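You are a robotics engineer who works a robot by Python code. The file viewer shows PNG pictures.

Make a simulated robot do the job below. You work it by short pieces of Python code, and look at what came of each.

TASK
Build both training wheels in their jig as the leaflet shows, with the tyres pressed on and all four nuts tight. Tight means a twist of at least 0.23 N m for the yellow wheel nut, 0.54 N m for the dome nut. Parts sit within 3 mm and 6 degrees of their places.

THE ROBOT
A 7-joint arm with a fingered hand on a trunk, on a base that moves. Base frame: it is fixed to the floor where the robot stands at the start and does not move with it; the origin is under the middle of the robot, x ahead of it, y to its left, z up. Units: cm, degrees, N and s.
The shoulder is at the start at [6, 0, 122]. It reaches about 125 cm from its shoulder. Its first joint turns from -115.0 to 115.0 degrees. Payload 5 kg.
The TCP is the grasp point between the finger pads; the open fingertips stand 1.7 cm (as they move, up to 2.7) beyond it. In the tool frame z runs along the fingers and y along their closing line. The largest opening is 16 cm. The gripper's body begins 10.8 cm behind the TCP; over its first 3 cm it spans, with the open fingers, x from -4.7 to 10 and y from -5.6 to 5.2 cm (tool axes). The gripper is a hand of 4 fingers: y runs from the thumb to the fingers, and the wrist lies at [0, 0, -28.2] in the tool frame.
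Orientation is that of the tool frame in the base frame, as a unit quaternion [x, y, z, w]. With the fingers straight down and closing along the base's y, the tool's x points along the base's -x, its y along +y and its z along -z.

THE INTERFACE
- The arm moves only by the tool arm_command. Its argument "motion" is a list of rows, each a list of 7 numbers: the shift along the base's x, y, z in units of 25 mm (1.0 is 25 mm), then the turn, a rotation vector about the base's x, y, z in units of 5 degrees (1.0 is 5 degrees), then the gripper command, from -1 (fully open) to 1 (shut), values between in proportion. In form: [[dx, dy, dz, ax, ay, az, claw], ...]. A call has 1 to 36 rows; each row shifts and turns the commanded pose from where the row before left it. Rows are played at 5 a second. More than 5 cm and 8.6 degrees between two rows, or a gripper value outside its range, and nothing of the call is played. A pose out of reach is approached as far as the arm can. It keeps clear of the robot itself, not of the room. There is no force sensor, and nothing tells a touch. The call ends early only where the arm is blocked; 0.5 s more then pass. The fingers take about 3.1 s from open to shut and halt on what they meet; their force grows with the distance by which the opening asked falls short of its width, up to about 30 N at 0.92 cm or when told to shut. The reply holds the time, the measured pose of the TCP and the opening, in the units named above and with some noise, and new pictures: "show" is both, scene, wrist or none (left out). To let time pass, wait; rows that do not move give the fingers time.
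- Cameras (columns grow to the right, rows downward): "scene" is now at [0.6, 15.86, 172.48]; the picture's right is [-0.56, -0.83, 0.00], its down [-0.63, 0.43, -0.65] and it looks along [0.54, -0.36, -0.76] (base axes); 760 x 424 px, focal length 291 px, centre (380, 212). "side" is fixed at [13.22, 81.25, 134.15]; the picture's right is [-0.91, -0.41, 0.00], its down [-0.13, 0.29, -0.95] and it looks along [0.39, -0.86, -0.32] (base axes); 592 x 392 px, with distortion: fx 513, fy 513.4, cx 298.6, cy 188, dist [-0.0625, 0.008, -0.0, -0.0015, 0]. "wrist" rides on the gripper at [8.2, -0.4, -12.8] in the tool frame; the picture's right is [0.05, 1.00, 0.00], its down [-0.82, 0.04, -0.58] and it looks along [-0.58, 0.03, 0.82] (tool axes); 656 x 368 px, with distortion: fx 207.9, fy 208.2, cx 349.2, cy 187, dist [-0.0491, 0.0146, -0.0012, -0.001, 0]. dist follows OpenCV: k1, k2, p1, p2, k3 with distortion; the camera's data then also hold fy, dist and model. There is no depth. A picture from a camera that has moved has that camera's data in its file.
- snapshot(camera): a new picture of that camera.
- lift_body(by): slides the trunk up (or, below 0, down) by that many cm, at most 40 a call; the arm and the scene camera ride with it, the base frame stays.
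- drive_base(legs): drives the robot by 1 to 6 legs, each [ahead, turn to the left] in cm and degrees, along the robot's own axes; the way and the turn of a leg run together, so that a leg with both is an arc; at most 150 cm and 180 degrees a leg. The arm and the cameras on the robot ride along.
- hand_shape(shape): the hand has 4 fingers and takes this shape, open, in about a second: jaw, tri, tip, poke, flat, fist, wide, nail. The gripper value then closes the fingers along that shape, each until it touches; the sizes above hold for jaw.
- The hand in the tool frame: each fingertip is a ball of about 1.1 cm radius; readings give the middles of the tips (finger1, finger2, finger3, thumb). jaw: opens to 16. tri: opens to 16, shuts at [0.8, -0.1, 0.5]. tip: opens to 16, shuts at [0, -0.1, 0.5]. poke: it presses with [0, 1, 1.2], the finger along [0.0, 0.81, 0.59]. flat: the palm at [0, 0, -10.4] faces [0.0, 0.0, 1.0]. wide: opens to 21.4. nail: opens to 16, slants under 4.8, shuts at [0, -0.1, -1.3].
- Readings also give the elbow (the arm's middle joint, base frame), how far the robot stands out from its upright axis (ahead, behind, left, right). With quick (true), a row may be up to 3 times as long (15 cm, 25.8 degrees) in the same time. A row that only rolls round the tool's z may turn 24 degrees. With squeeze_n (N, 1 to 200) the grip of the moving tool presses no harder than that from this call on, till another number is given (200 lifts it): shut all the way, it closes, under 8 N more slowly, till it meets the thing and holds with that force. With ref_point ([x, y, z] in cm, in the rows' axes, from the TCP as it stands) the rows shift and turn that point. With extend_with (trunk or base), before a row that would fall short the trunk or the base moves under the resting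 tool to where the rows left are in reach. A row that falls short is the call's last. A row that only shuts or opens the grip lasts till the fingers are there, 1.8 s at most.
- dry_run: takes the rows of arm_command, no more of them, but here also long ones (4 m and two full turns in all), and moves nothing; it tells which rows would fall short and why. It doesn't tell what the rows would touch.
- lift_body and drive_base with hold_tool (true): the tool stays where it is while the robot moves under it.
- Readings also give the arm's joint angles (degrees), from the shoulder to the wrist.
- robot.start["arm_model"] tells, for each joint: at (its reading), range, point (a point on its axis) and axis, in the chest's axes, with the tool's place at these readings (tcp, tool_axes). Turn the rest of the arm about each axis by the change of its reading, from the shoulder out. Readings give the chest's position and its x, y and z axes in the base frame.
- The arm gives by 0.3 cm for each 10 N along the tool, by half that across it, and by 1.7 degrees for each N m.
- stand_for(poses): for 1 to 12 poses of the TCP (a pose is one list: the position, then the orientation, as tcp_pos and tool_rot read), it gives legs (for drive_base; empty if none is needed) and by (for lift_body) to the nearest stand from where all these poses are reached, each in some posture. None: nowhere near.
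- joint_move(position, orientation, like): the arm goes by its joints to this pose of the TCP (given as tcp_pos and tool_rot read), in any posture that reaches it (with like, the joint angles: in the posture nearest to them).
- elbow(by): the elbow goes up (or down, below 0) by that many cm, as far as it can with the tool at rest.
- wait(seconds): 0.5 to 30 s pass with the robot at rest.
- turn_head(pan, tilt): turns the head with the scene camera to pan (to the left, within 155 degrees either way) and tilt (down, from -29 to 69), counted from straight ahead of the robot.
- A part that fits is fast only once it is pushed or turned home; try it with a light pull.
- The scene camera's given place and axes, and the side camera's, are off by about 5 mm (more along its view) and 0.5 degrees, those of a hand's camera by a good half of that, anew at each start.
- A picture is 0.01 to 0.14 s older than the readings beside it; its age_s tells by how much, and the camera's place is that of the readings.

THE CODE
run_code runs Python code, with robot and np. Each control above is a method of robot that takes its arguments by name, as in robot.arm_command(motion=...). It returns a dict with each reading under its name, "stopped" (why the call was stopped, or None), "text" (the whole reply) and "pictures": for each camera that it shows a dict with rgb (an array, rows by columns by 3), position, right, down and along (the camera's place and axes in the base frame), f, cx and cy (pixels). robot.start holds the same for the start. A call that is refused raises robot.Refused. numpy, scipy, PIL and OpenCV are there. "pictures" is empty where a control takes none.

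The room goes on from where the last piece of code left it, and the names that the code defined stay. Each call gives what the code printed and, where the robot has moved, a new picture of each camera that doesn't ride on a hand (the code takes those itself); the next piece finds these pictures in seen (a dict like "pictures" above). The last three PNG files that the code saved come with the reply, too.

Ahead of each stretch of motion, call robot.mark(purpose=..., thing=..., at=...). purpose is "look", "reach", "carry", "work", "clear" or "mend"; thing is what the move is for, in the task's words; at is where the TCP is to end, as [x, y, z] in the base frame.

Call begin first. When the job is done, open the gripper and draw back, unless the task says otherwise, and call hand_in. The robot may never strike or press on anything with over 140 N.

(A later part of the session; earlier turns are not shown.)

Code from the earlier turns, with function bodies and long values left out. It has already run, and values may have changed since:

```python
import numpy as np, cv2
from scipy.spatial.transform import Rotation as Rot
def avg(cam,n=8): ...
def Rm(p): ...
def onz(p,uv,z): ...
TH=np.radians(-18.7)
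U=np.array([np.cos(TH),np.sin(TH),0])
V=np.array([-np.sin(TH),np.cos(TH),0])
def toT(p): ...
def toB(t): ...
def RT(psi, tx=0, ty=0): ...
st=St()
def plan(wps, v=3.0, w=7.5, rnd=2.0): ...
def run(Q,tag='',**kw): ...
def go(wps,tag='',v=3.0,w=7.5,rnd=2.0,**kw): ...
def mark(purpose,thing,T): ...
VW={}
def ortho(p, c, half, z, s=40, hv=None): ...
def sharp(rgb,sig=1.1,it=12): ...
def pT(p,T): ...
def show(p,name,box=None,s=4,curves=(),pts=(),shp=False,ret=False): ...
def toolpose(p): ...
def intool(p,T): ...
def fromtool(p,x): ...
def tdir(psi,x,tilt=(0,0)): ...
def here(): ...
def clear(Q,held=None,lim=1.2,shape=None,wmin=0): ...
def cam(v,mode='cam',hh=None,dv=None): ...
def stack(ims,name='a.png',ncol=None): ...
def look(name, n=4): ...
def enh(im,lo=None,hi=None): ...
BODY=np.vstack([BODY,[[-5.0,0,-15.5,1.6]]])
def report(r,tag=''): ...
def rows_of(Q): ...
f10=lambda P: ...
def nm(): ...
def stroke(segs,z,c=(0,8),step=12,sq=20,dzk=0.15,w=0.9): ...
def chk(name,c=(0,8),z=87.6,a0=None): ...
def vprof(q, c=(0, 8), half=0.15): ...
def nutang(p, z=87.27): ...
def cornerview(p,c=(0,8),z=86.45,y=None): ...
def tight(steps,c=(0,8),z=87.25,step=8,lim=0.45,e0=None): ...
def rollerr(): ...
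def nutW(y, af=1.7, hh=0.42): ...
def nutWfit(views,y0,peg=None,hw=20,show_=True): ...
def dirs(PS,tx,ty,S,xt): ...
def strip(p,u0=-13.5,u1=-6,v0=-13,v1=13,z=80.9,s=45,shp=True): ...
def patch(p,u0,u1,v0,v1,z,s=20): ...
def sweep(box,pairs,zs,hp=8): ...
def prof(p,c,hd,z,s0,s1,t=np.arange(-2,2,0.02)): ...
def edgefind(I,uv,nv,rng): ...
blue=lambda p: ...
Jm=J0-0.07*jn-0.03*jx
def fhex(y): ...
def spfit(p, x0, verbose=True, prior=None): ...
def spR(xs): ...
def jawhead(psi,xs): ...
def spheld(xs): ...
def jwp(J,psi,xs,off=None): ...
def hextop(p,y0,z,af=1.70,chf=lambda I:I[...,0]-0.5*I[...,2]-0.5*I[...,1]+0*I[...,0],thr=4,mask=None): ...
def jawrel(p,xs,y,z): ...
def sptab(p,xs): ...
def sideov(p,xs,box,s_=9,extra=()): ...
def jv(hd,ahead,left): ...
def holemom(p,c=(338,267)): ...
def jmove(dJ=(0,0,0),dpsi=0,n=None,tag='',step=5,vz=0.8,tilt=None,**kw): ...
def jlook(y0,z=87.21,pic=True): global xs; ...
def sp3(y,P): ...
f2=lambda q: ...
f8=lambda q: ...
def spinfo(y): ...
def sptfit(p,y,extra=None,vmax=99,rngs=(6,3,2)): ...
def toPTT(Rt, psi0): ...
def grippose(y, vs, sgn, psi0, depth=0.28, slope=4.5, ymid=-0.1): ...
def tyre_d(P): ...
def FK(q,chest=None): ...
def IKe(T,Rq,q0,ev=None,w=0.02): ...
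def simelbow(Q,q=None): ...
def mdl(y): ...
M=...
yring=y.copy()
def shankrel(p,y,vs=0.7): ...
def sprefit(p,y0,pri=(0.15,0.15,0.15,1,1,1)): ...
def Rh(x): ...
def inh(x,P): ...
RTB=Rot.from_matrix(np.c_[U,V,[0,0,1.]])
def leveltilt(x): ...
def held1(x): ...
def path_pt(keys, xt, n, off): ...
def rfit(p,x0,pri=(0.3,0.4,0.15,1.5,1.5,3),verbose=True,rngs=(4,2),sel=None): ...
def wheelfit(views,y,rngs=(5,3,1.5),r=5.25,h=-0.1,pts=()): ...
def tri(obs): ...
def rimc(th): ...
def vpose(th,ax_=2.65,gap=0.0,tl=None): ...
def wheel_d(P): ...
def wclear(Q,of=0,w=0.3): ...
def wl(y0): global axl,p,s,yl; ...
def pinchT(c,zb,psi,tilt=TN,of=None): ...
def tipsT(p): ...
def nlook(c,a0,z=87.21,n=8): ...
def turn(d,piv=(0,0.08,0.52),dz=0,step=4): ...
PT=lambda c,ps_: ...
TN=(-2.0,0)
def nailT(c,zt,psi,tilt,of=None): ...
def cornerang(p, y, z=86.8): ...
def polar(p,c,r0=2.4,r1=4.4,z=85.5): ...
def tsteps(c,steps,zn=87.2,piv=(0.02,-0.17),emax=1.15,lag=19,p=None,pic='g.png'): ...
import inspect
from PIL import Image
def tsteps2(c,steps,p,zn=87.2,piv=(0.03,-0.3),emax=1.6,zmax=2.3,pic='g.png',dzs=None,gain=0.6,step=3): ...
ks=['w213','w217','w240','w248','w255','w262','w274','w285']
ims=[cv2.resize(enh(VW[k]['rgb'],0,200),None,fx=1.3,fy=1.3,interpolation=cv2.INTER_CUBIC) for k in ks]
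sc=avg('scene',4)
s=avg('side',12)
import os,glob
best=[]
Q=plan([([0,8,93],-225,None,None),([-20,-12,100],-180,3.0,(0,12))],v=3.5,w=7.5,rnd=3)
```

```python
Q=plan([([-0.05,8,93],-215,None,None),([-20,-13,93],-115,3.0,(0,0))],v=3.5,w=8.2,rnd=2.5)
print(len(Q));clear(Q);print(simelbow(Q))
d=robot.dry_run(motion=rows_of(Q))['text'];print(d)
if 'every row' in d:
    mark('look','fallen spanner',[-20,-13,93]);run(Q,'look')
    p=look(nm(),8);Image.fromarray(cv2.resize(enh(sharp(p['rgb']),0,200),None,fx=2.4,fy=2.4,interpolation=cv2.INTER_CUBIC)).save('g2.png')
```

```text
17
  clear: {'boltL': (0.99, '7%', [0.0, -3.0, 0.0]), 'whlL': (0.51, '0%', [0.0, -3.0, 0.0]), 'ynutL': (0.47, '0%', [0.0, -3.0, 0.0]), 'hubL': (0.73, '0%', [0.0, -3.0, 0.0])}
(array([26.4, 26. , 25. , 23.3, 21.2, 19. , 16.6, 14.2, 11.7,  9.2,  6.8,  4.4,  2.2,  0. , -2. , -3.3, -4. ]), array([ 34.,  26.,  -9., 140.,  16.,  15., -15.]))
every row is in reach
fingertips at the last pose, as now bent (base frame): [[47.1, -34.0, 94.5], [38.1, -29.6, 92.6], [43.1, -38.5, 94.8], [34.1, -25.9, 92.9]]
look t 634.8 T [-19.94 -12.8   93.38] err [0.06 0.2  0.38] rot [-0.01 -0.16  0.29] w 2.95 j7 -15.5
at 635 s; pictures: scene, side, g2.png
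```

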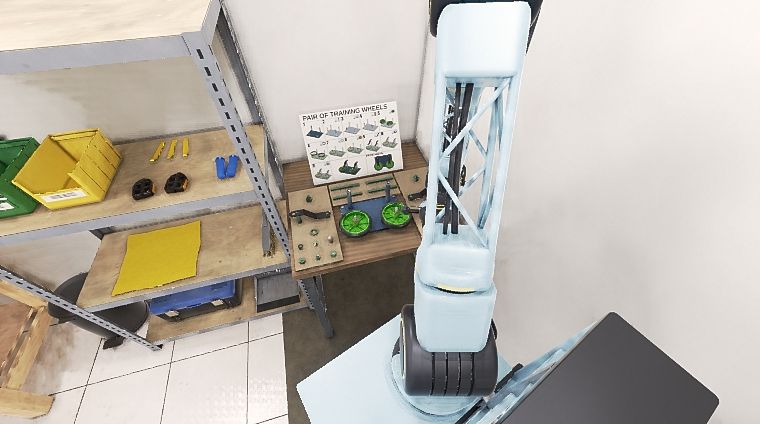

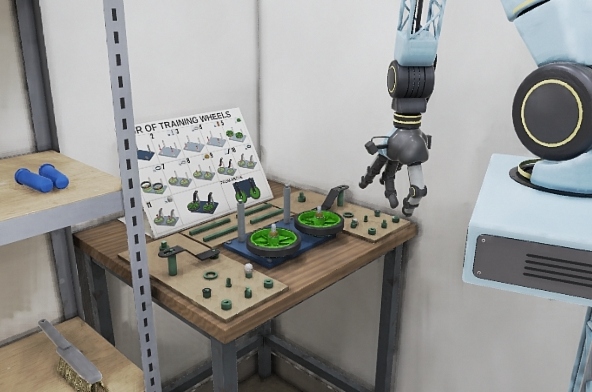

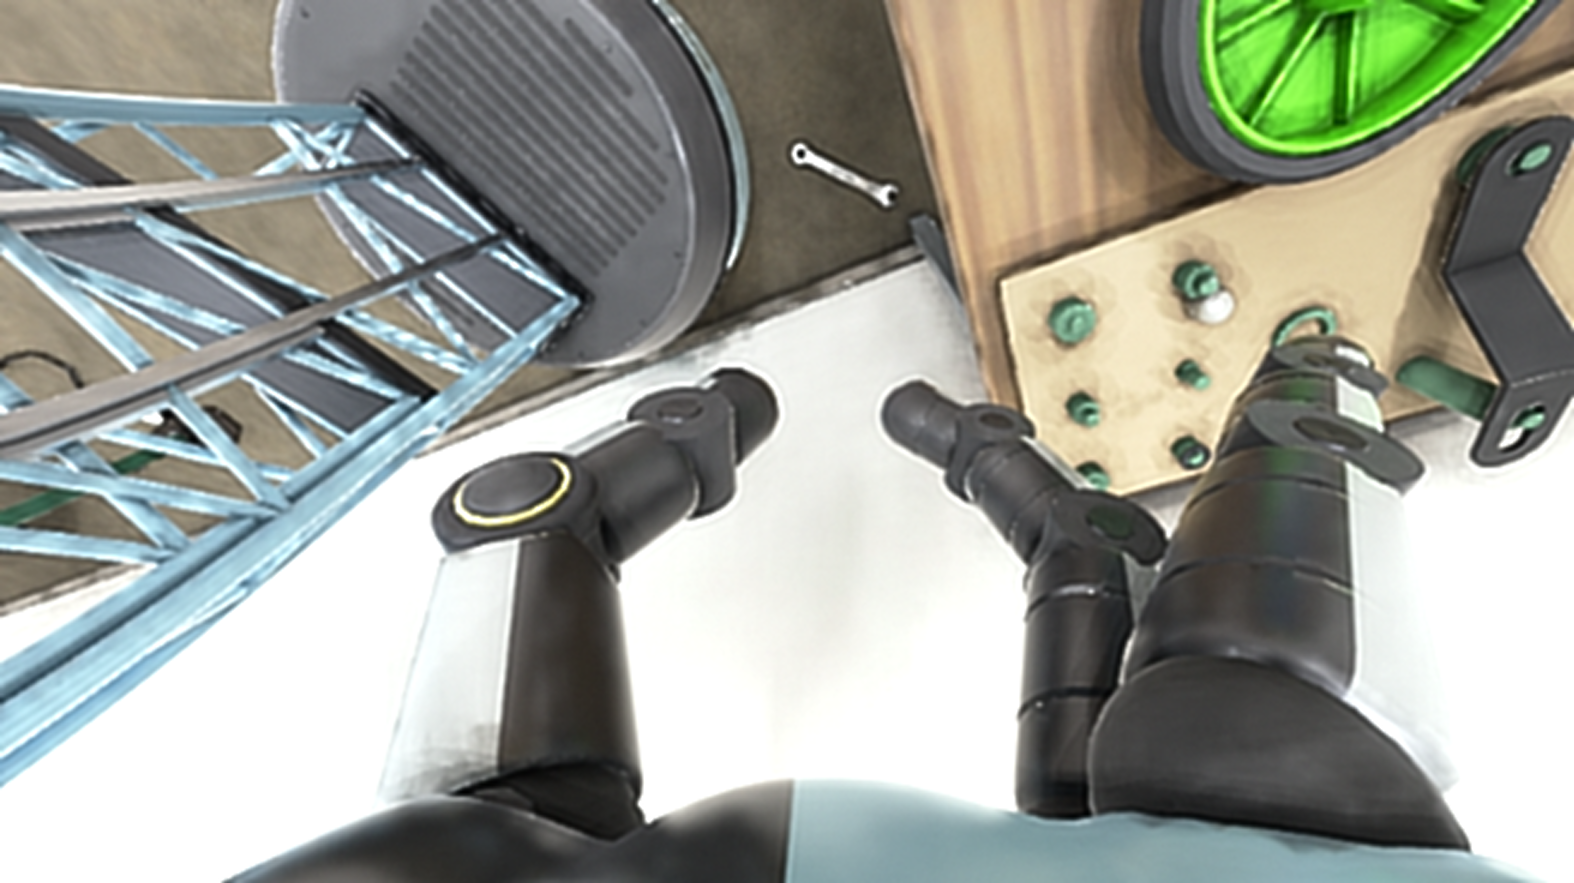

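```python
p=cam('w286');f24=lambda uv:(np.array(uv)+.5)/2.4-.5
for n,uv,z in[('ring',(801,153),1),('open',(887,196),1),('leg foot a',(912,216),0),('leg foot b',(930,213),0),('leg foot c',(912,240),0),('wall a',(700,330),0),('wall b',(900,247),0),('wall top',(900,262),6),('bump a',(750,175),8),('bump b',(735,260),8),('bump c',(665,5),8),('top a',(690,200),25),('top b',(600,360),25),('top c',(275,60),25)]:
    print(n,toT(onz(p,f24(uv),z)).round(1))
im=ortho(p,[-30,-5,0],45,0.8,9);Image.fromarray(enh(im,0,200)).save('g3.png')
print(st.last['text'])
```

```text
ring [-25.3 -10.4   1. ]
open [-12.8 -23.    1. ]
leg foot a [ -9.3 -28.3   0. ]
leg foot b [ -5.8 -29.1   0. ]
leg foot c [-10.6 -32.7   0. ]
wall a [-60.1 -33.8   0. ]
wall b [-13.3 -33.1   0. ]
wall top [-14.3 -34.2   6. ]
bump a [-34.4  -9.9   8. ]
bump b [-43.6 -21.9   8. ]
bump c [-35.9  15.4   8. ]
top a [-41.1  -8.9  25. ]
top b [-69.3 -25.5  25. ]
top c [-82.9  25.6  25. ]
t: 634.8
tcp_pos: [36.51, -27.82, 93.38]
tool_rot: [0.918, 0.397, 0.001, 0.001]
width: 2.95
shape: tip
fingertips: [[3.0, 12.18, -1.27], [0.01, 2.58, 0.72], [-3.04, 12.33, -1.52], [0.01, -2.81, 0.4]]
joint angles: [34.2, 26.0, -9.2, 140.0, 16.7, 14.7, -15.5]
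elbow: [26.82, -14.85, 164.92]
joints allow a turn about the tool's z of: [240.0, -240.0]
trunk travel left (down, up): [-57.5, 41.5]
robot x, y, heading: [0.01, 0.06, 0.0]
stands out: [49.2, 31.0, 35.0, 40.3]
chest position: [0.04, -0.17, 121.94]
chest axes: [[1.0, 0.0002, -0.0002], [-0.0002, 1.0, 0.0002], [0.0002, -0.0002, 1.0]]
head pan, tilt: [-34.1, 49.6]
at 635 s; pictures: g3.png
```

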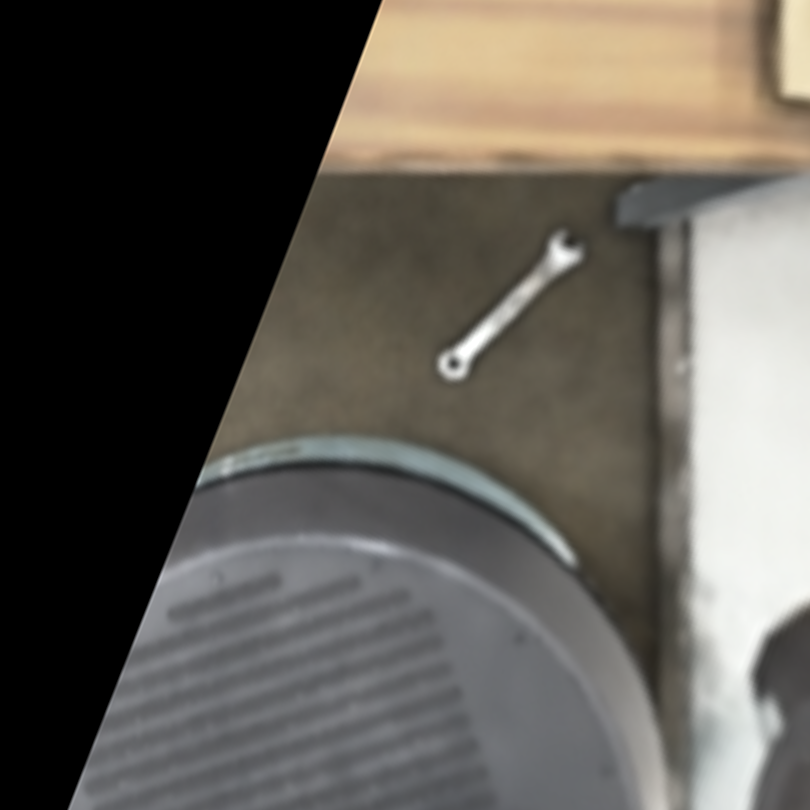

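```python
def floorv(k,c=(-100,15),half=85,s=5):
    q=cam(k);im=enh(ortho(q,[c[0],c[1],0],half,0,s),0,220).copy()
    uu=c[0]+half-(np.arange(int(2*half*s))+.5)/s; vv=c[1]+half-(np.arange(int(2*half*s))+.5)/s
    G=np.stack(np.meshgrid(uu,vv,indexing='ij'),-1);G=np.concatenate([G,np.zeros(G.shape[:2]+(1,))],-1);cc=(toB(G)-q['position'])@Rm(q).T
    im[(cc[...,2]<1)|(np.hypot(cc[...,0],cc[...,1])>2.1*cc[...,2])]=0
    f=lambda u,v:(int((c[1]+half-v)*s),int((c[0]+half-u)*s))
    cv2.circle(im,f(-63.4,2),31*s,(255,0,0),1);cv2.circle(im,f(-92,5),31*s,(255,255,0),1)
    return im
stack([floorv(k) for k in['w286','w207','w196','w202']],'g4.png',2)
```

```text
at 635 s; pictures: g4.png
```

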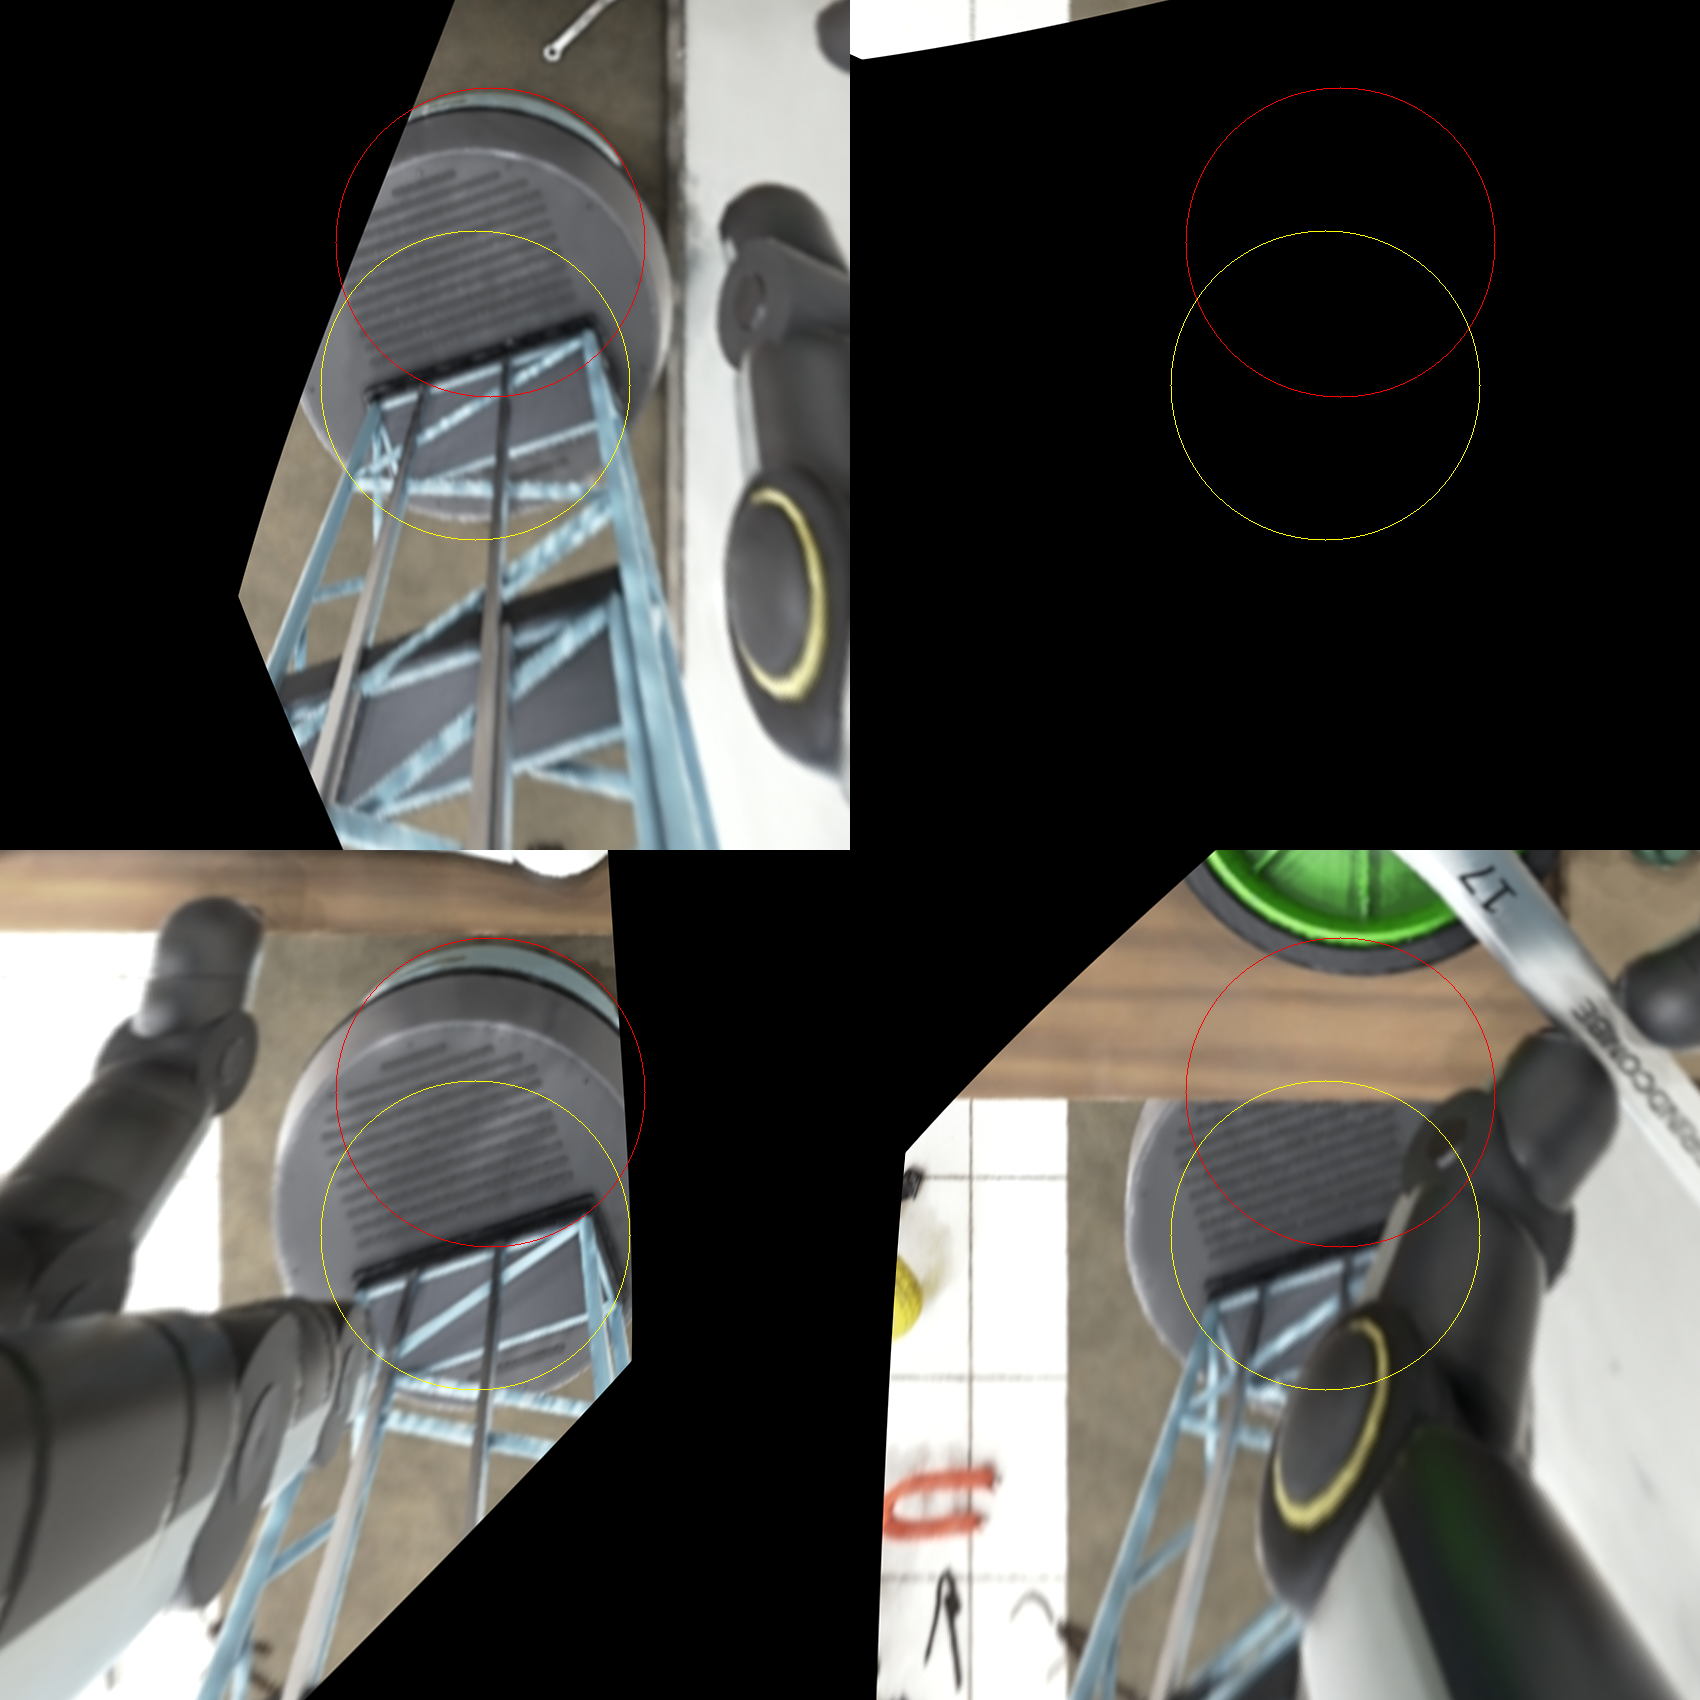

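```python
def bpose(r):
    x,y,hd=r['robot x, y, heading'];return np.array([x,y,r['chest position'][2]]),Rot.from_rotvec([0,0,np.radians(hd)])
def ride(r,tag=''):
    # the commanded pose rides with base and trunk
    (a,Ra),(b,Rb)=bpose(st.last),bpose(r);D=Rb*Ra.inv();st.P=b+D.apply(st.P-a);st.R=D*st.R;st.psi+=np.degrees(D.as_rotvec()[2]);st.last=r;report(r,tag)
    print('  base',toT(np.r_[b[:2],0])[:2].round(1),'heading to u %.1f'%(r['robot x, y, heading'][2]-np.degrees(TH)),'chest z',b[2],'stopped',r['stopped'])
mark('mend','fallen spanner',[-20,-13,93])
r=robot.drive_base(legs=[[0,-26]],hold_tool=True);st.last=r;report(r,'turn base');print(r['text'])
```

```text
turn base t 639.3 T [-19.73 -11.87  93.37] err [0.27 1.13 0.37] rot [-0.18 -0.31  0.91] w 2.95 j7 -6.9 
t: 639.3
tcp_pos: [37.01, -27.0, 93.37]
tool_rot: [0.916, 0.402, 0.001, 0.003]
width: 2.95
shape: tip
fingertips: [[3.0, 12.18, -1.27], [0.01, 2.58, 0.72], [-3.04, 12.33, -1.52], [0.01, -2.81, 0.4]]
joint angles: [7.1, 25.2, -6.4, 141.8, 11.8, 13.0, -6.9]
elbow: [26.44, -16.11, 165.33]
trunk travel left (down, up): [-57.5, 41.5]
robot x, y, heading: [-0.13, 0.28, -25.0]
stands out: [59.2, 31.0, 35.0, 35.0]
chest position: [0.07, -0.14, 121.94]
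chest axes: [[0.9063, -0.4227, -0.0001], [0.4227, 0.9063, -0.0002], [0.0002, 0.0002, 1.0]]
head pan, tilt: [-34.1, 49.6]
at 639 s; pictures: scene, side
```

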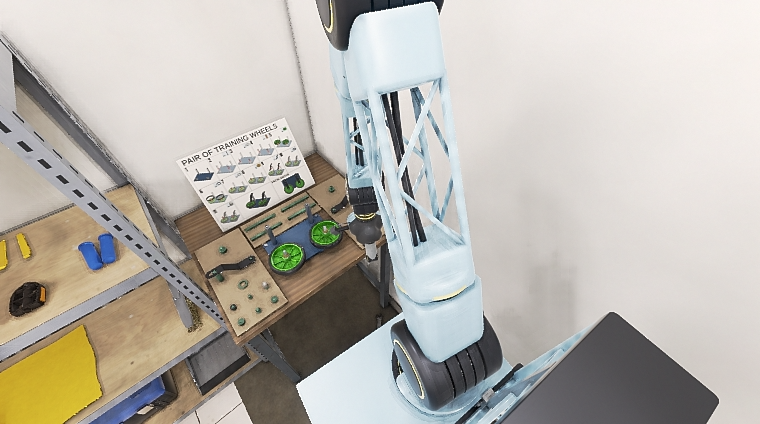

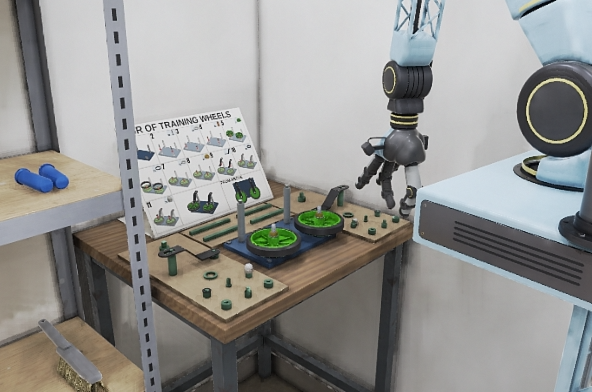

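```python
st.P=toB(toT(np.array(st.last['tcp_pos']))-[0.06,0.2,0.38]);st.psi=-115+0.7;st.R=RT(st.psi)
mark('mend','fallen spanner',[-49.5,-8.5,93])
r=robot.drive_base(legs=[[-30,0]]);ride(r,'back');print(r['text'])
print(robot.stand_for(poses=[list(toB(np.array([-19,-16.7,0.5])))+list(RT(-225).as_quat())])['text'])
```

```text
back t 641.6 T [-50.77  -8.88  93.39] err [-0.25 -0.04  0.3 ] rot [-0.18 -0.31 -0.01] w 2.95 j7 -6.9 
  base [-94.2   5.7] heading to u -6.9 chest z 122.04 stopped None
t: 641.6
tcp_pos: [8.52, -14.31, 93.39]
tool_rot: [0.918, 0.397, 0.001, 0.003]
width: 2.95
shape: tip
fingertips: [[3.0, 12.18, -1.27], [0.01, 2.58, 0.72], [-3.04, 12.33, -1.52], [0.01, -2.81, 0.4]]
joint angles: [7.2, 25.2, -6.4, 141.8, 11.8, 13.0, -6.9]
elbow: [-1.91, -3.38, 165.43]
trunk travel left (down, up): [-57.5, 41.5]
robot x, y, heading: [-28.06, 13.36, -25.4]
stands out: [59.2, 31.0, 35.0, 35.0]
chest position: [-28.03, 13.23, 122.04]
chest axes: [[0.9015, -0.4328, 0.0004], [0.4328, 0.9015, -0.0001], [-0.0003, 0.0003, 1.0]]
head pan, tilt: [-34.1, 49.6]
legs: [[7.5, 0.0]]
by: -50.0
at 642 s; pictures: scene, side
```

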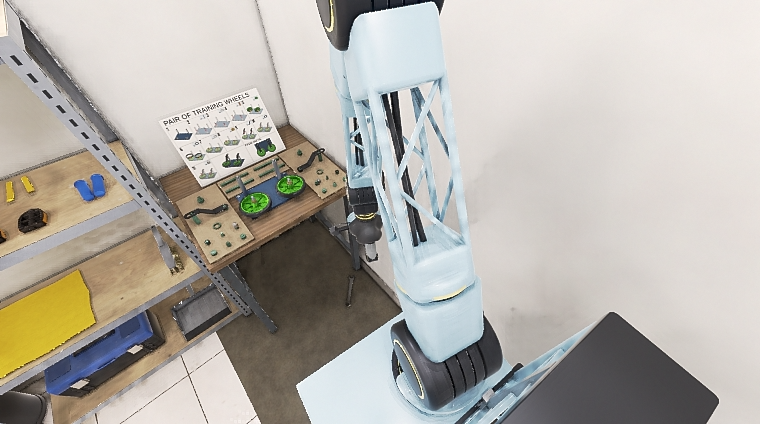

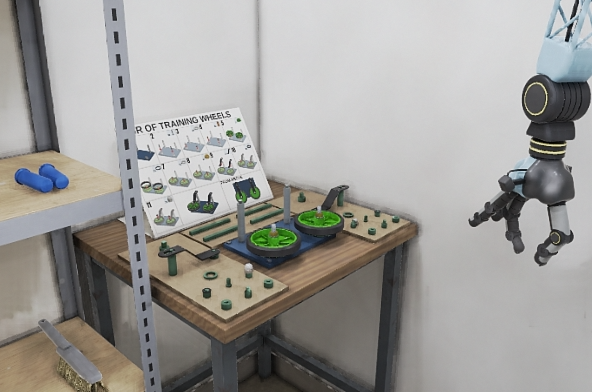

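```python
_FK0=FK
def FK(q,chest=None):
    chest=np.array(st.last['chest position'])+[0,0,DZC[0]] if chest is None else chest
    Rb=Rot.from_rotvec([0,0,np.radians(st.last['robot x, y, heading'][2])]);P,R,pts=_FK0(q,np.zeros(3))
    return Rb.apply(P)+chest,Rb*R,Rb.apply(pts)+chest
DZC=[0];print(toT(FK(st.last['joint angles'])[0]))
def simarm(Q,q=None,every=3):
    q=np.array(st.last['joint angles']) if q is None else q
    for i,row in enumerate(Q):
        q,pts=IKe(row[:3],RT(*row[3:6]),q)
        if i%every==0 or i==len(Q)-1: print(i,row[:4].round(0),'q',q.round(0),'elbow',pts[3].round(0),'wrist',pts[5].round(0),'err %.1f'%np.linalg.norm(toT(FK(q)[0])-row[:3]))
    return q
DZC=[-55];P0=st.P.copy();st.P=st.P+[0,0,-55]
Q=plan([([-32,-14,16],-200,None,None),([-19,-16.7,6],-225,3,None),([-19,-16.7,0],None,None,None)],v=3.5,w=8,rnd=5);simarm(Q)
st.P=P0;DZC=[0]
```

```text
[-50.7   -8.73  93.37]
0 [ -50.   -9.   37. -117.] q [  7.  27.  -6. 140.  13.  13.  -5.] elbow [-63.  -2. 110.] wrist [-50.  -9.  66.] err 0.0
3 [ -45.  -10.   32. -139.] q [  6.  37.  -7. 133.  24.  11.   7.] elbow [-56.  -3. 105.] wrist [-45. -10.  60.] err 0.0
6 [ -40.  -12.   26. -162.] q [  4.  46.  -9. 124.  35.  12.  20.] elbow [-50.  -3.  98.] wrist [-40. -12.  54.] err 0.0
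9 [ -35.  -13.   20. -186.] q [  1.  56. -13. 114.  45.  15.  36.] elbow [-45.  -2.  92.] wrist [-35. -13.  48.] err 0.0
12 [ -28.  -15.   13. -207.] q [ -4.  67. -19. 100.  52.  22.  56.] elbow [-41.   1.  83.] wrist [-28. -15.  41.] err 0.0
15 [ -20.  -16.    7. -222.] q [ -7.  79. -26.  82.  54.  32.  78.] elbow [-38.   3.  73.] wrist [-20. -16.  35.] err 0.0
18 [ -19.  -17.    0. -225.] q [ -6.  87. -26.  73.  55.  32.  83.] elbow [-38.   2.  66.] wrist [-19. -17.  28.] err 0.0
at 642 s; pictures: none, as the robot has not moved
```

```python
mark('mend','fallen spanner',[-19.5,-16.3,7])
r=robot.hand_shape(shape='nail');st.shape='nail';st.g=-1;st.last=r
r=robot.lift_body(by=-40);ride(r,'trunk')
r=robot.lift_body(by=-15);ride(r,'trunk')
Q=plan([([-32,-14,17],-195,5,None),([-19.5,-16.3,8],-225,3,TN)],v=3.5,w=8,rnd=5);simarm(Q,every=6)
d=robot.dry_run(motion=rows_of(Q))['text'];print(d)
sc=avg('scene',6);Image.fromarray(cv2.resize(enh(sharp(sc['rgb']),0,220),None,fx=2,fy=2,interpolation=cv2.INTER_CUBIC)).save('g5.png')
```

```text
trunk t 648.0 T [-50.71  -8.8   53.34] err [-0.19  0.03  0.27] rot [-0.18 -0.31 -0.01] w 15.98 j7 -6.6 
  base [-94.2   5.7] heading to u -6.9 chest z 82.0 stopped None
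trunk t 650.4 T [-50.74  -8.76  38.37] err [-0.21  0.07  0.31] rot [-0.1  -0.4   0.14] w 15.98 j7 -6.6 
  base [-94.2   5.7] heading to u -6.9 chest z 66.99 stopped None
0 [ -50.   -9.   37. -117.] q [  7.  27.  -6. 141.  13.  13.  -5.] elbow [-63.  -2. 110.] wrist [-50.  -9.  66.] err 0.0
6 [ -40.  -12.   26. -161.] q [  4.  46.  -9. 124.  34.  12.  20.] elbow [-50.  -3.  99.] wrist [-40. -12.  54.] err 0.0
12 [ -28.  -15.   14. -205.] q [ -5.  66. -20. 100.  51.  23.  57.] elbow [-41.   2.  83.] wrist [-27. -14.  42.] err 0.0
16 [ -20.  -16.    8. -225.] q [-10.  79. -29.  81.  53.  35.  84.] elbow [-38.   5.  73.] wrist [-19. -16.  36.] err 0.0
every row is in reach
fingertips at the last pose, as now bent (base frame): [[26.0, -39.4, 10.0], [27.6, -35.2, 8.0], [23.3, -34.0, 10.3], [43.8, -27.1, 7.5]]
at 650 s; pictures: scene, side, g5.png
```

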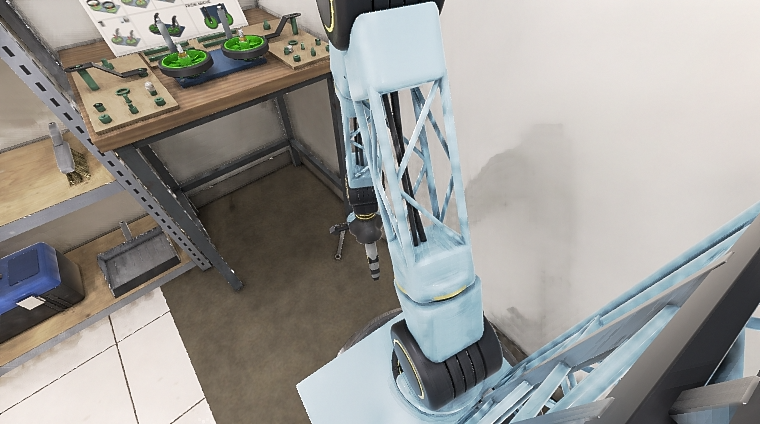

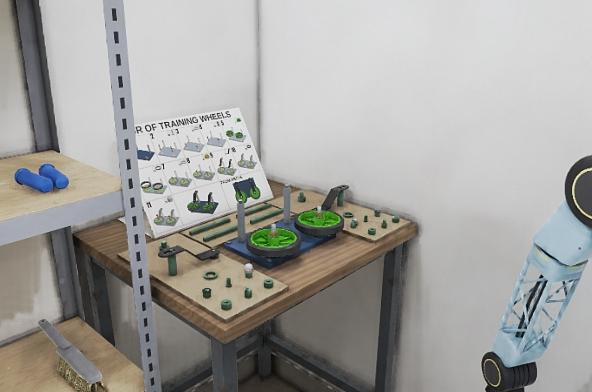

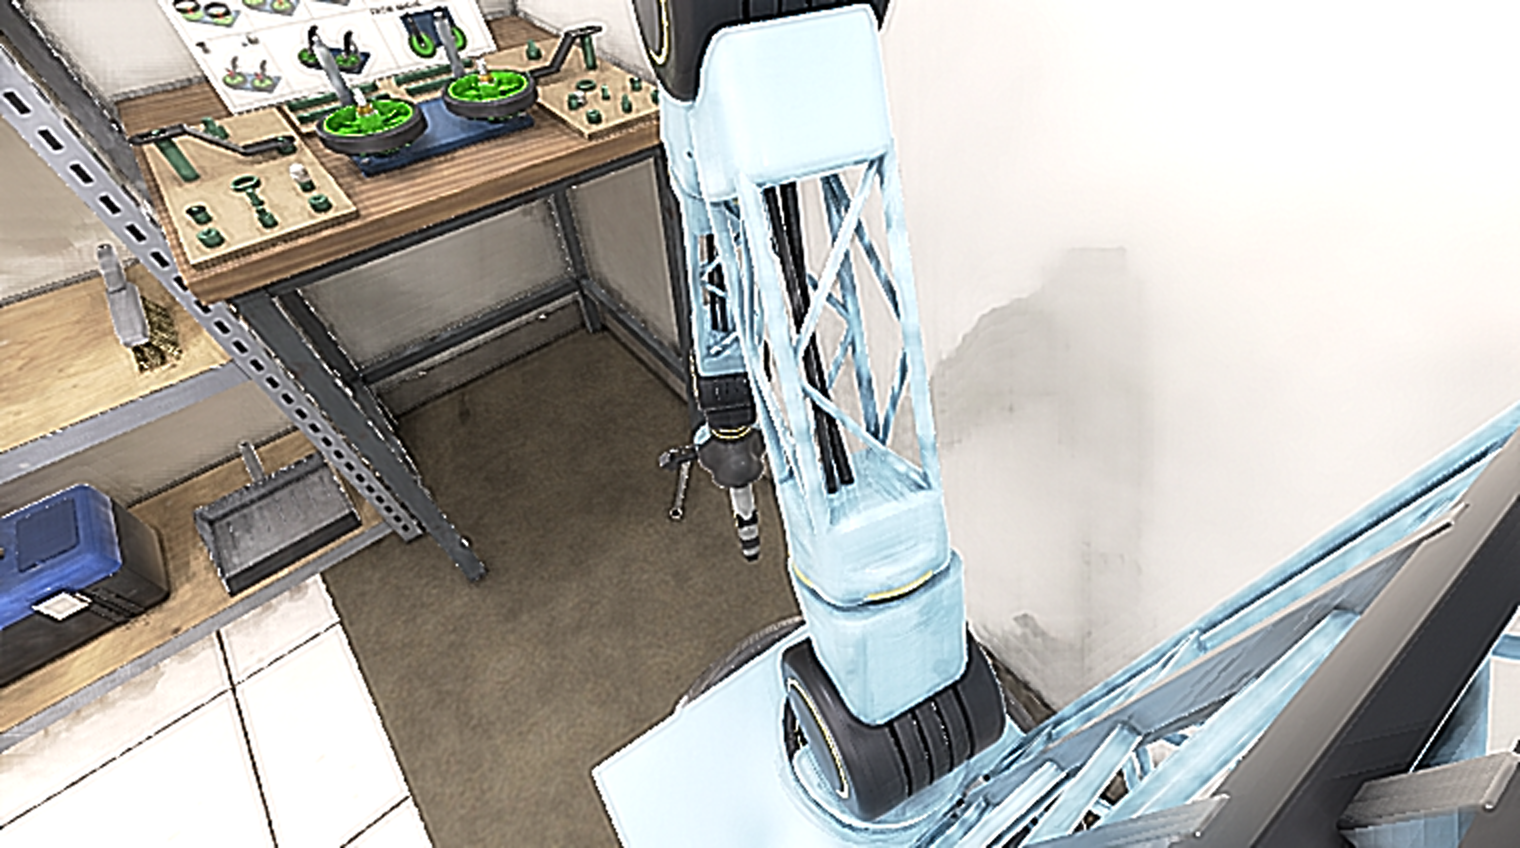

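```python
run(Q,'to spanner')
k=nm();look(k,8);p=cam(k);print(k,st.last['elbow'],toT(toolpose(p)[0]))
Image.fromarray(cv2.resize(enh(sharp(p['rgb']),0,220),None,fx=2.4,fy=2.4,interpolation=cv2.INTER_CUBIC)).save('g6.png')
```

```text
to spanner t 654.9 T [-19.79 -16.54   8.26] err [-0.29 -0.24  0.26] rot [-0.31  0.29  0.02] w 2.98 j7 83.8 
w287 [24.89, -4.46, 72.61] [-19.84 -16.53   8.32]
at 655 s; pictures: scene, side, g6.png
```

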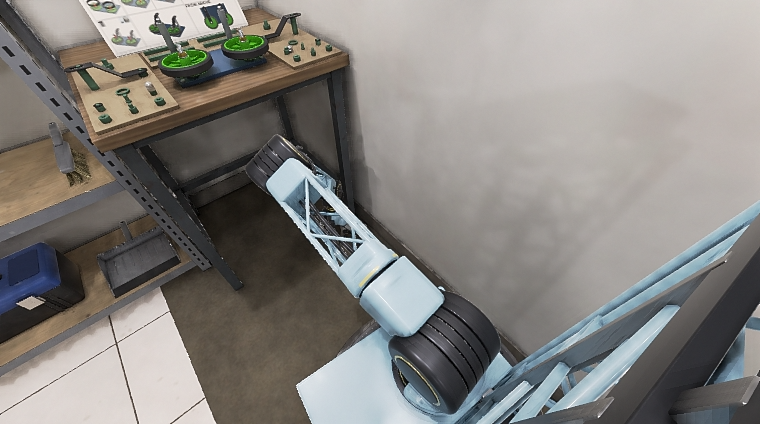

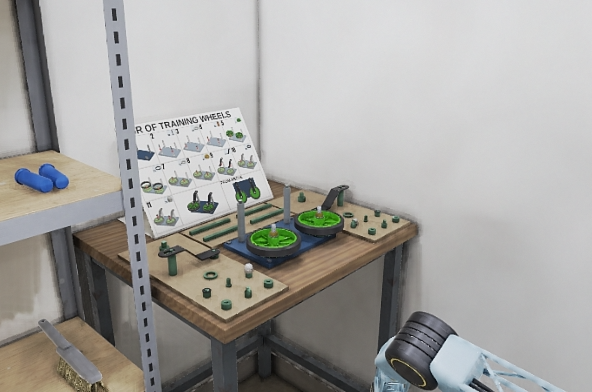

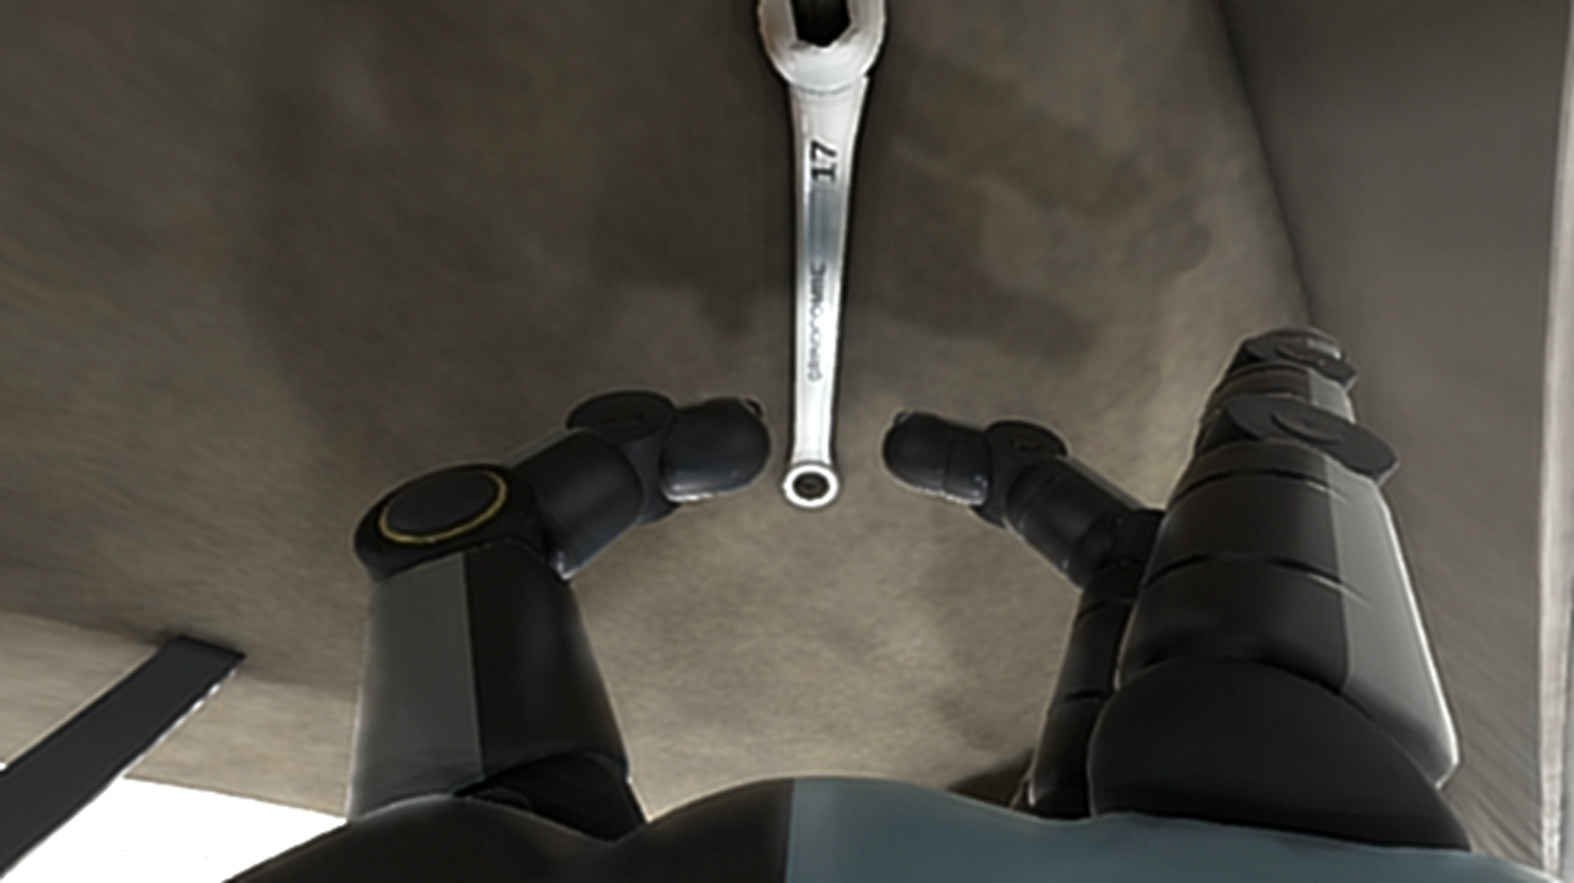

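```python
y=np.array([-12.4,-23.2,0.8,0,0,45.])
Jt=toT(onz(p,f24((820,5)),0.8));rg=toT(onz(p,f24((812,484)),1.3));print(Jt,rg,np.linalg.norm((Jt-rg)[:2]))
y[:2]=Jt[:2];y[5]=np.degrees(np.arctan2(*(Jt-rg)[1::-1]))+90
for i in range(3): y=sprefit(p,y,pri=(0.5,0.5,0.5,0.3,0.3,3));print(y)
ysp=y.copy();M,_=mdl(yring);show(p,'g7.png',(270,0,420,230),s=5,curves=[sp3(y,M)],shp=True);spinfo(y)
```

```text
[-12.01 -23.49   0.8 ] [-25.37 -10.61   1.3 ] 18.558312739527786
Traceback (most recent call last):
  File "code331", line 4, in <module>
    for i in range(3): y=sprefit(p,y,pri=(0.5,0.5,0.5,0.3,0.3,3));print(y)
                         ~~~~~~~^^^^^^^^^^^^^^^^^^^^^^^^^^^^^^^^^
  File "code261", line 9, in sprefit
    d,ok=edgefind(blue(p),uv,nv,rng);E=uv+nv*d[:,None];X=intool(p,P)
                                                         ~~~~~~^^^^^
  File "code18", line 20, in intool
    def intool(p,T): return p['R'].inv().apply(toB(np.array(T,float))-p['P'])
                            ~^^^^^
KeyError: 'R'
at 655 s; pictures: none, as the robot has not moved
```

```python
def camp(k):
    p=cam(k);p['P'],p['R']=toolpose(p);return p
p=camp('w287')
for i in range(3): y=sprefit(p,y,pri=(0.5,0.5,0.5,0.3,0.3,3));print(y)
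ysp=y.copy();M,_=mdl(yring);show(p,'g7.png',(270,0,420,230),s=5,curves=[sp3(y,M)],shp=True);spinfo(y)
for k in['w196','w197','w198','w199','w200','w201','w202','w203','w204']:
    q=camp(k);x0=np.r_[Jm,0,0,0] if k in('w196','w197') else None
    if x0 is not None:
        yy=sprefit(q,x0);print(k,yy,'tool',toT(q['P']),'shank mid in tool',intool(q,sp3(yy,[[-10.04,-0.5,80.88]])[0]))
```

```text
[-12.07 -23.41   0.82  -0.1   -0.09  45.68]
[-12.07 -23.41   0.85  -0.17  -0.16  45.69]
[-12.07 -23.41   0.87  -0.21  -0.22  45.69]
axis to head [ 0.71 -0.7  -0.01] heading -44.7 pitch -0.5 roll 0.1
-6 [-14.57 -21.28   0.62]
-4 [-15.99 -19.87   0.64]
-2 [-17.41 -18.46   0.66]
0 [-18.84 -17.05   0.67]
2 [-20.26 -15.65   0.69]
4 [-21.68 -14.24   0.71]
6 [-23.1  -12.83   0.72]
8 [-24.52 -11.43   0.74]
9.4 [-25.52 -10.44   0.75]
w196 [-9.57 -9.22 80.8  -0.11  0.35 -0.13] tool [-10.34  -0.56  82.56] shank mid in tool [-0.13 -0.63  1.7 ]
w197 [-9.55 -9.19 80.78 -0.11  0.09 -0.17] tool [-9.88 -0.44 79.97] shank mid in tool [-0.03 -0.18 -0.87]
at 655 s; pictures: g7.png
```

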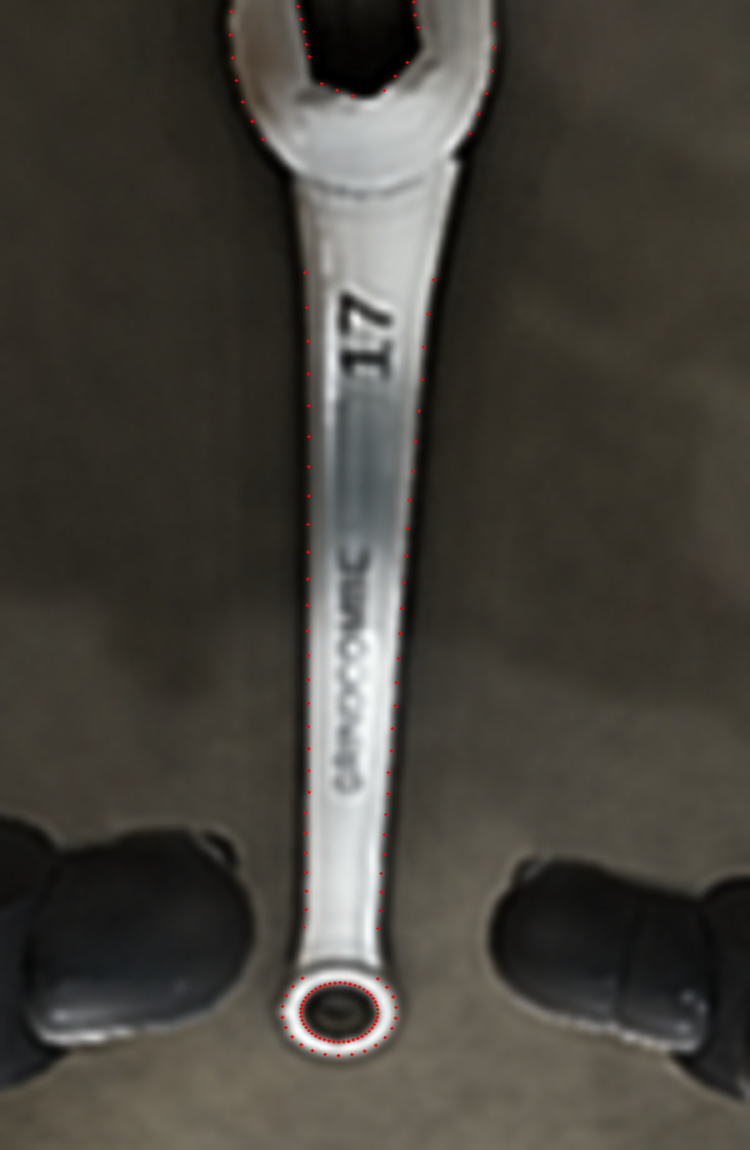

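```python
def sp2tool(p,y): return np.r_[intool(p,y[:3]),np.degrees((p['R'].inv()*RTB*Rot.from_rotvec(y[3:],degrees=True)).as_rotvec())]
RTB=Rot.from_rotvec([0,0,TH])
def tool2sp(p,x): return np.r_[fromtool(p,x[:3]),np.degrees((RTB.inv()*p['R']*Rot.from_rotvec(x[3:],degrees=True)).as_rotvec())]
def spstate(p,y):
    R=Rot.from_rotvec(y[3:],degrees=True);a=R.apply([-0.007,-1,0]);jd=R.apply([np.sin(np.radians(14)),-np.cos(np.radians(14)),0])
    x=intool(p,sp3(y,[[-10.04+0.007*v,v,80.89+0.013*v] for v in(-5,5)]));g=x[0]+(x[1]-x[0])*x[0,0]/(x[0,0]-x[1,0])
    print('   J',y[:3].round(2),'heading %.1f pitch %.1f roll %.1f'%(np.degrees(np.arctan2(a[1],a[0])),np.degrees(np.arcsin(a[2])),np.degrees(np.arcsin(R.apply([1,0,0])[2]))),'| shank top at pinch',g[1:].round(2),'J in tool',intool(p,y[:3]).round(2))
q=camp('w197');yy=sprefit(q,np.r_[-9.55,-9.19,80.78,0,0,0]);x=sp2tool(q,yy)
for k in['w198','w199','w200','w201','w202','w203','w204']:
    q=camp(k);yy=tool2sp(q,x)
    for i in range(3): yy=sprefit(q,yy,pri=(0.3,0.3,0.3,2,2,2))
    x=sp2tool(q,yy);t=q['read']['fingertips'];print(k,toT(q['P']).round(2),t[1],t[3]);spstate(q,yy)
ims=[show(camp(k),'',(290,0,400,90),s=5,shp=True,ret=True) for k in['w201','w202','w203','w204']];stack(ims,'g8.png',2)
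```

```text
w198 [-10.28  -0.56  81.73] [0.06, 1.45, -1.22] [0.05, -2.0, -1.47]
   J [-9.84 -9.27 82.63] heading -90.5 pitch 1.2 roll 0.1 | shank top at pinch [-0.27 -0.8 ] J in tool [ 8.71 -0.49 -0.9 ]
w199 [-10.25  -0.54  81.67] [0.06, 1.45, -1.22] [-0.06, -1.94, -1.44]
   J [-9.83 -9.25 82.47] heading -90.3 pitch 1.2 roll -1.1 | shank top at pinch [-0.23 -0.71] J in tool [ 8.71 -0.47 -0.79]
w200 [-10.25  -0.54  81.67] [0.06, 1.45, -1.22] [-0.06, -1.94, -1.44]
   J [-9.83 -9.26 82.47] heading -90.3 pitch 1.2 roll -1.5 | shank top at pinch [-0.23 -0.71] J in tool [ 8.71 -0.48 -0.8 ]
w201 [ -6.38 -14.05  89.58] [0.06, 1.45, -1.22] [0.02, -1.91, -1.31]
   J [ 0.   -8.09 90.35] heading 39.8 pitch 1.1 roll -0.6 | shank top at pinch [-0.26 -0.69] J in tool [ 8.72 -0.52 -0.76]
w202 [ -6.48 -14.12  87.42] [0.06, 1.45, -1.22] [0.02, -1.91, -1.31]
   J [-0.08 -8.22 88.24] heading 39.3 pitch 1.2 roll -3.2 | shank top at pinch [-0.27 -0.73] J in tool [ 8.69 -0.54 -0.82]
w203 [ -6.55 -14.01  87.17] [0.06, 1.45, -1.22] [0.02, -1.91, -1.31]
   J [-0.1  -8.16 88.03] heading 38.9 pitch 1.6 roll -3.2 | shank top at pinch [-0.27 -0.73] J in tool [ 8.69 -0.54 -0.87]
w204 [ -6.54 -14.01  86.56] [0.05, 1.44, -1.09] [-0.04, -1.81, -1.39]
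   J [-0.09 -8.16 87.55] heading 39.2 pitch 2.9 roll 2.0 | shank top at pinch [-0.21 -0.62] J in tool [ 8.68 -0.54 -0.98]
at 655 s; pictures: g8.png
```

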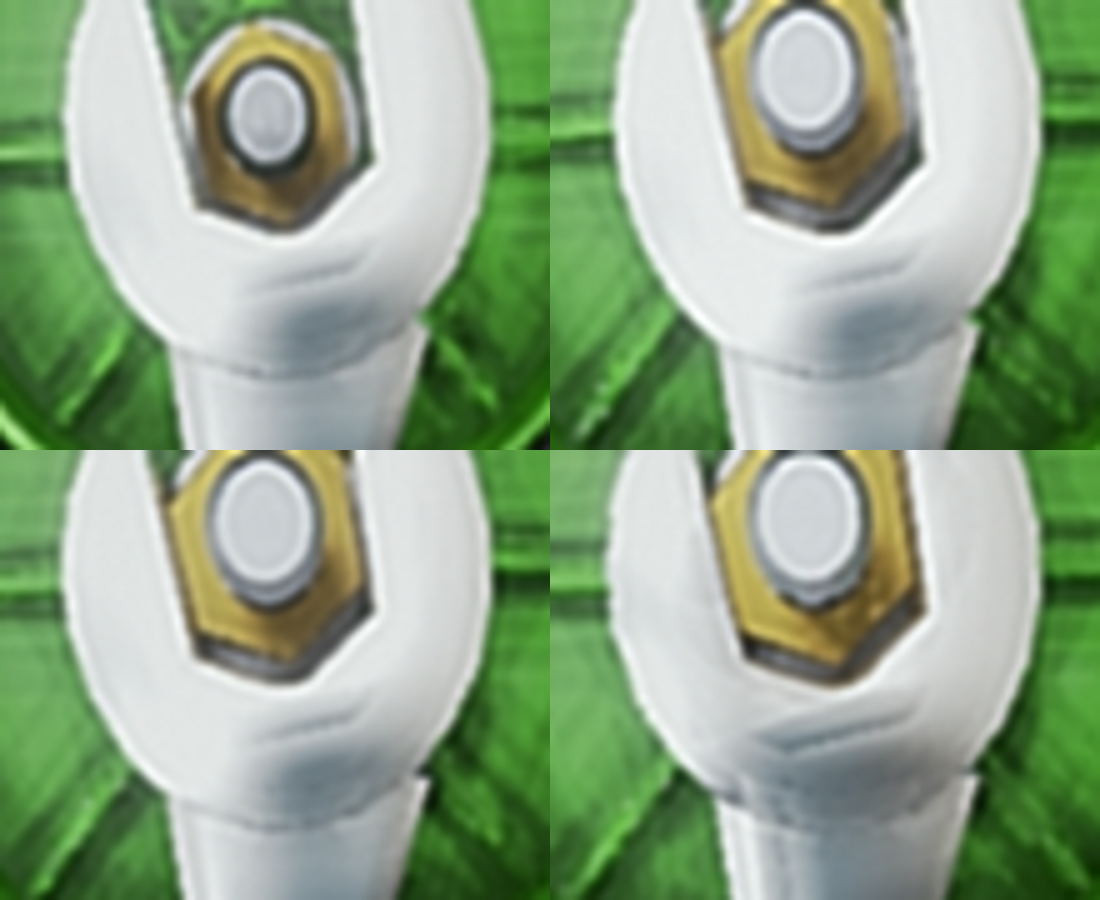

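```python
def nloc(n=8):
    k=nm();look(k,n);p=camp(k);st.off=toT(p['P'])-here();return p
gp=sp3(ysp,[[-10.04,-0.5,80.88]])[0];PS=-224.7
st.off=toT(p['P'])-here();T=np.r_[gp[:2],1.3]-tdir(PS,(0,-0.2,0))-st.off
go([(T,PS,2.7,(0,0))],'hover',v=2.0)
p=nloc();y=ysp.copy()
for i in range(3): y=sprefit(p,y,pri=(0.3,0.3,0.3,0.3,0.3,2))
print(st.off,st.last['fingertips']);spstate(p,y);ysp=y.copy();show(p,'g9.png',(250,0,450,280),s=4,curves=[sp3(y,M)],shp=True)
```

```text
hover t 656.6 T [-18.4  -17.3    1.23] err [-0.12  0.02  0.25] rot [-0.15  0.39  0.13] w 2.7 j7 83.1 
[-0.14 -0.16  0.42] [[2.97, 12.28, -1.29], [0.01, 2.43, -1.18], [-2.93, 12.35, -1.41], [0.05, -2.62, -1.38]]
   J [-12.04 -23.49   0.9 ] heading -44.8 pitch -0.0 roll 0.4 | shank top at pinch [0.02 0.42] J in tool [ 8.77 -0.2   0.48]
at 657 s; pictures: scene, side, g9.png
```

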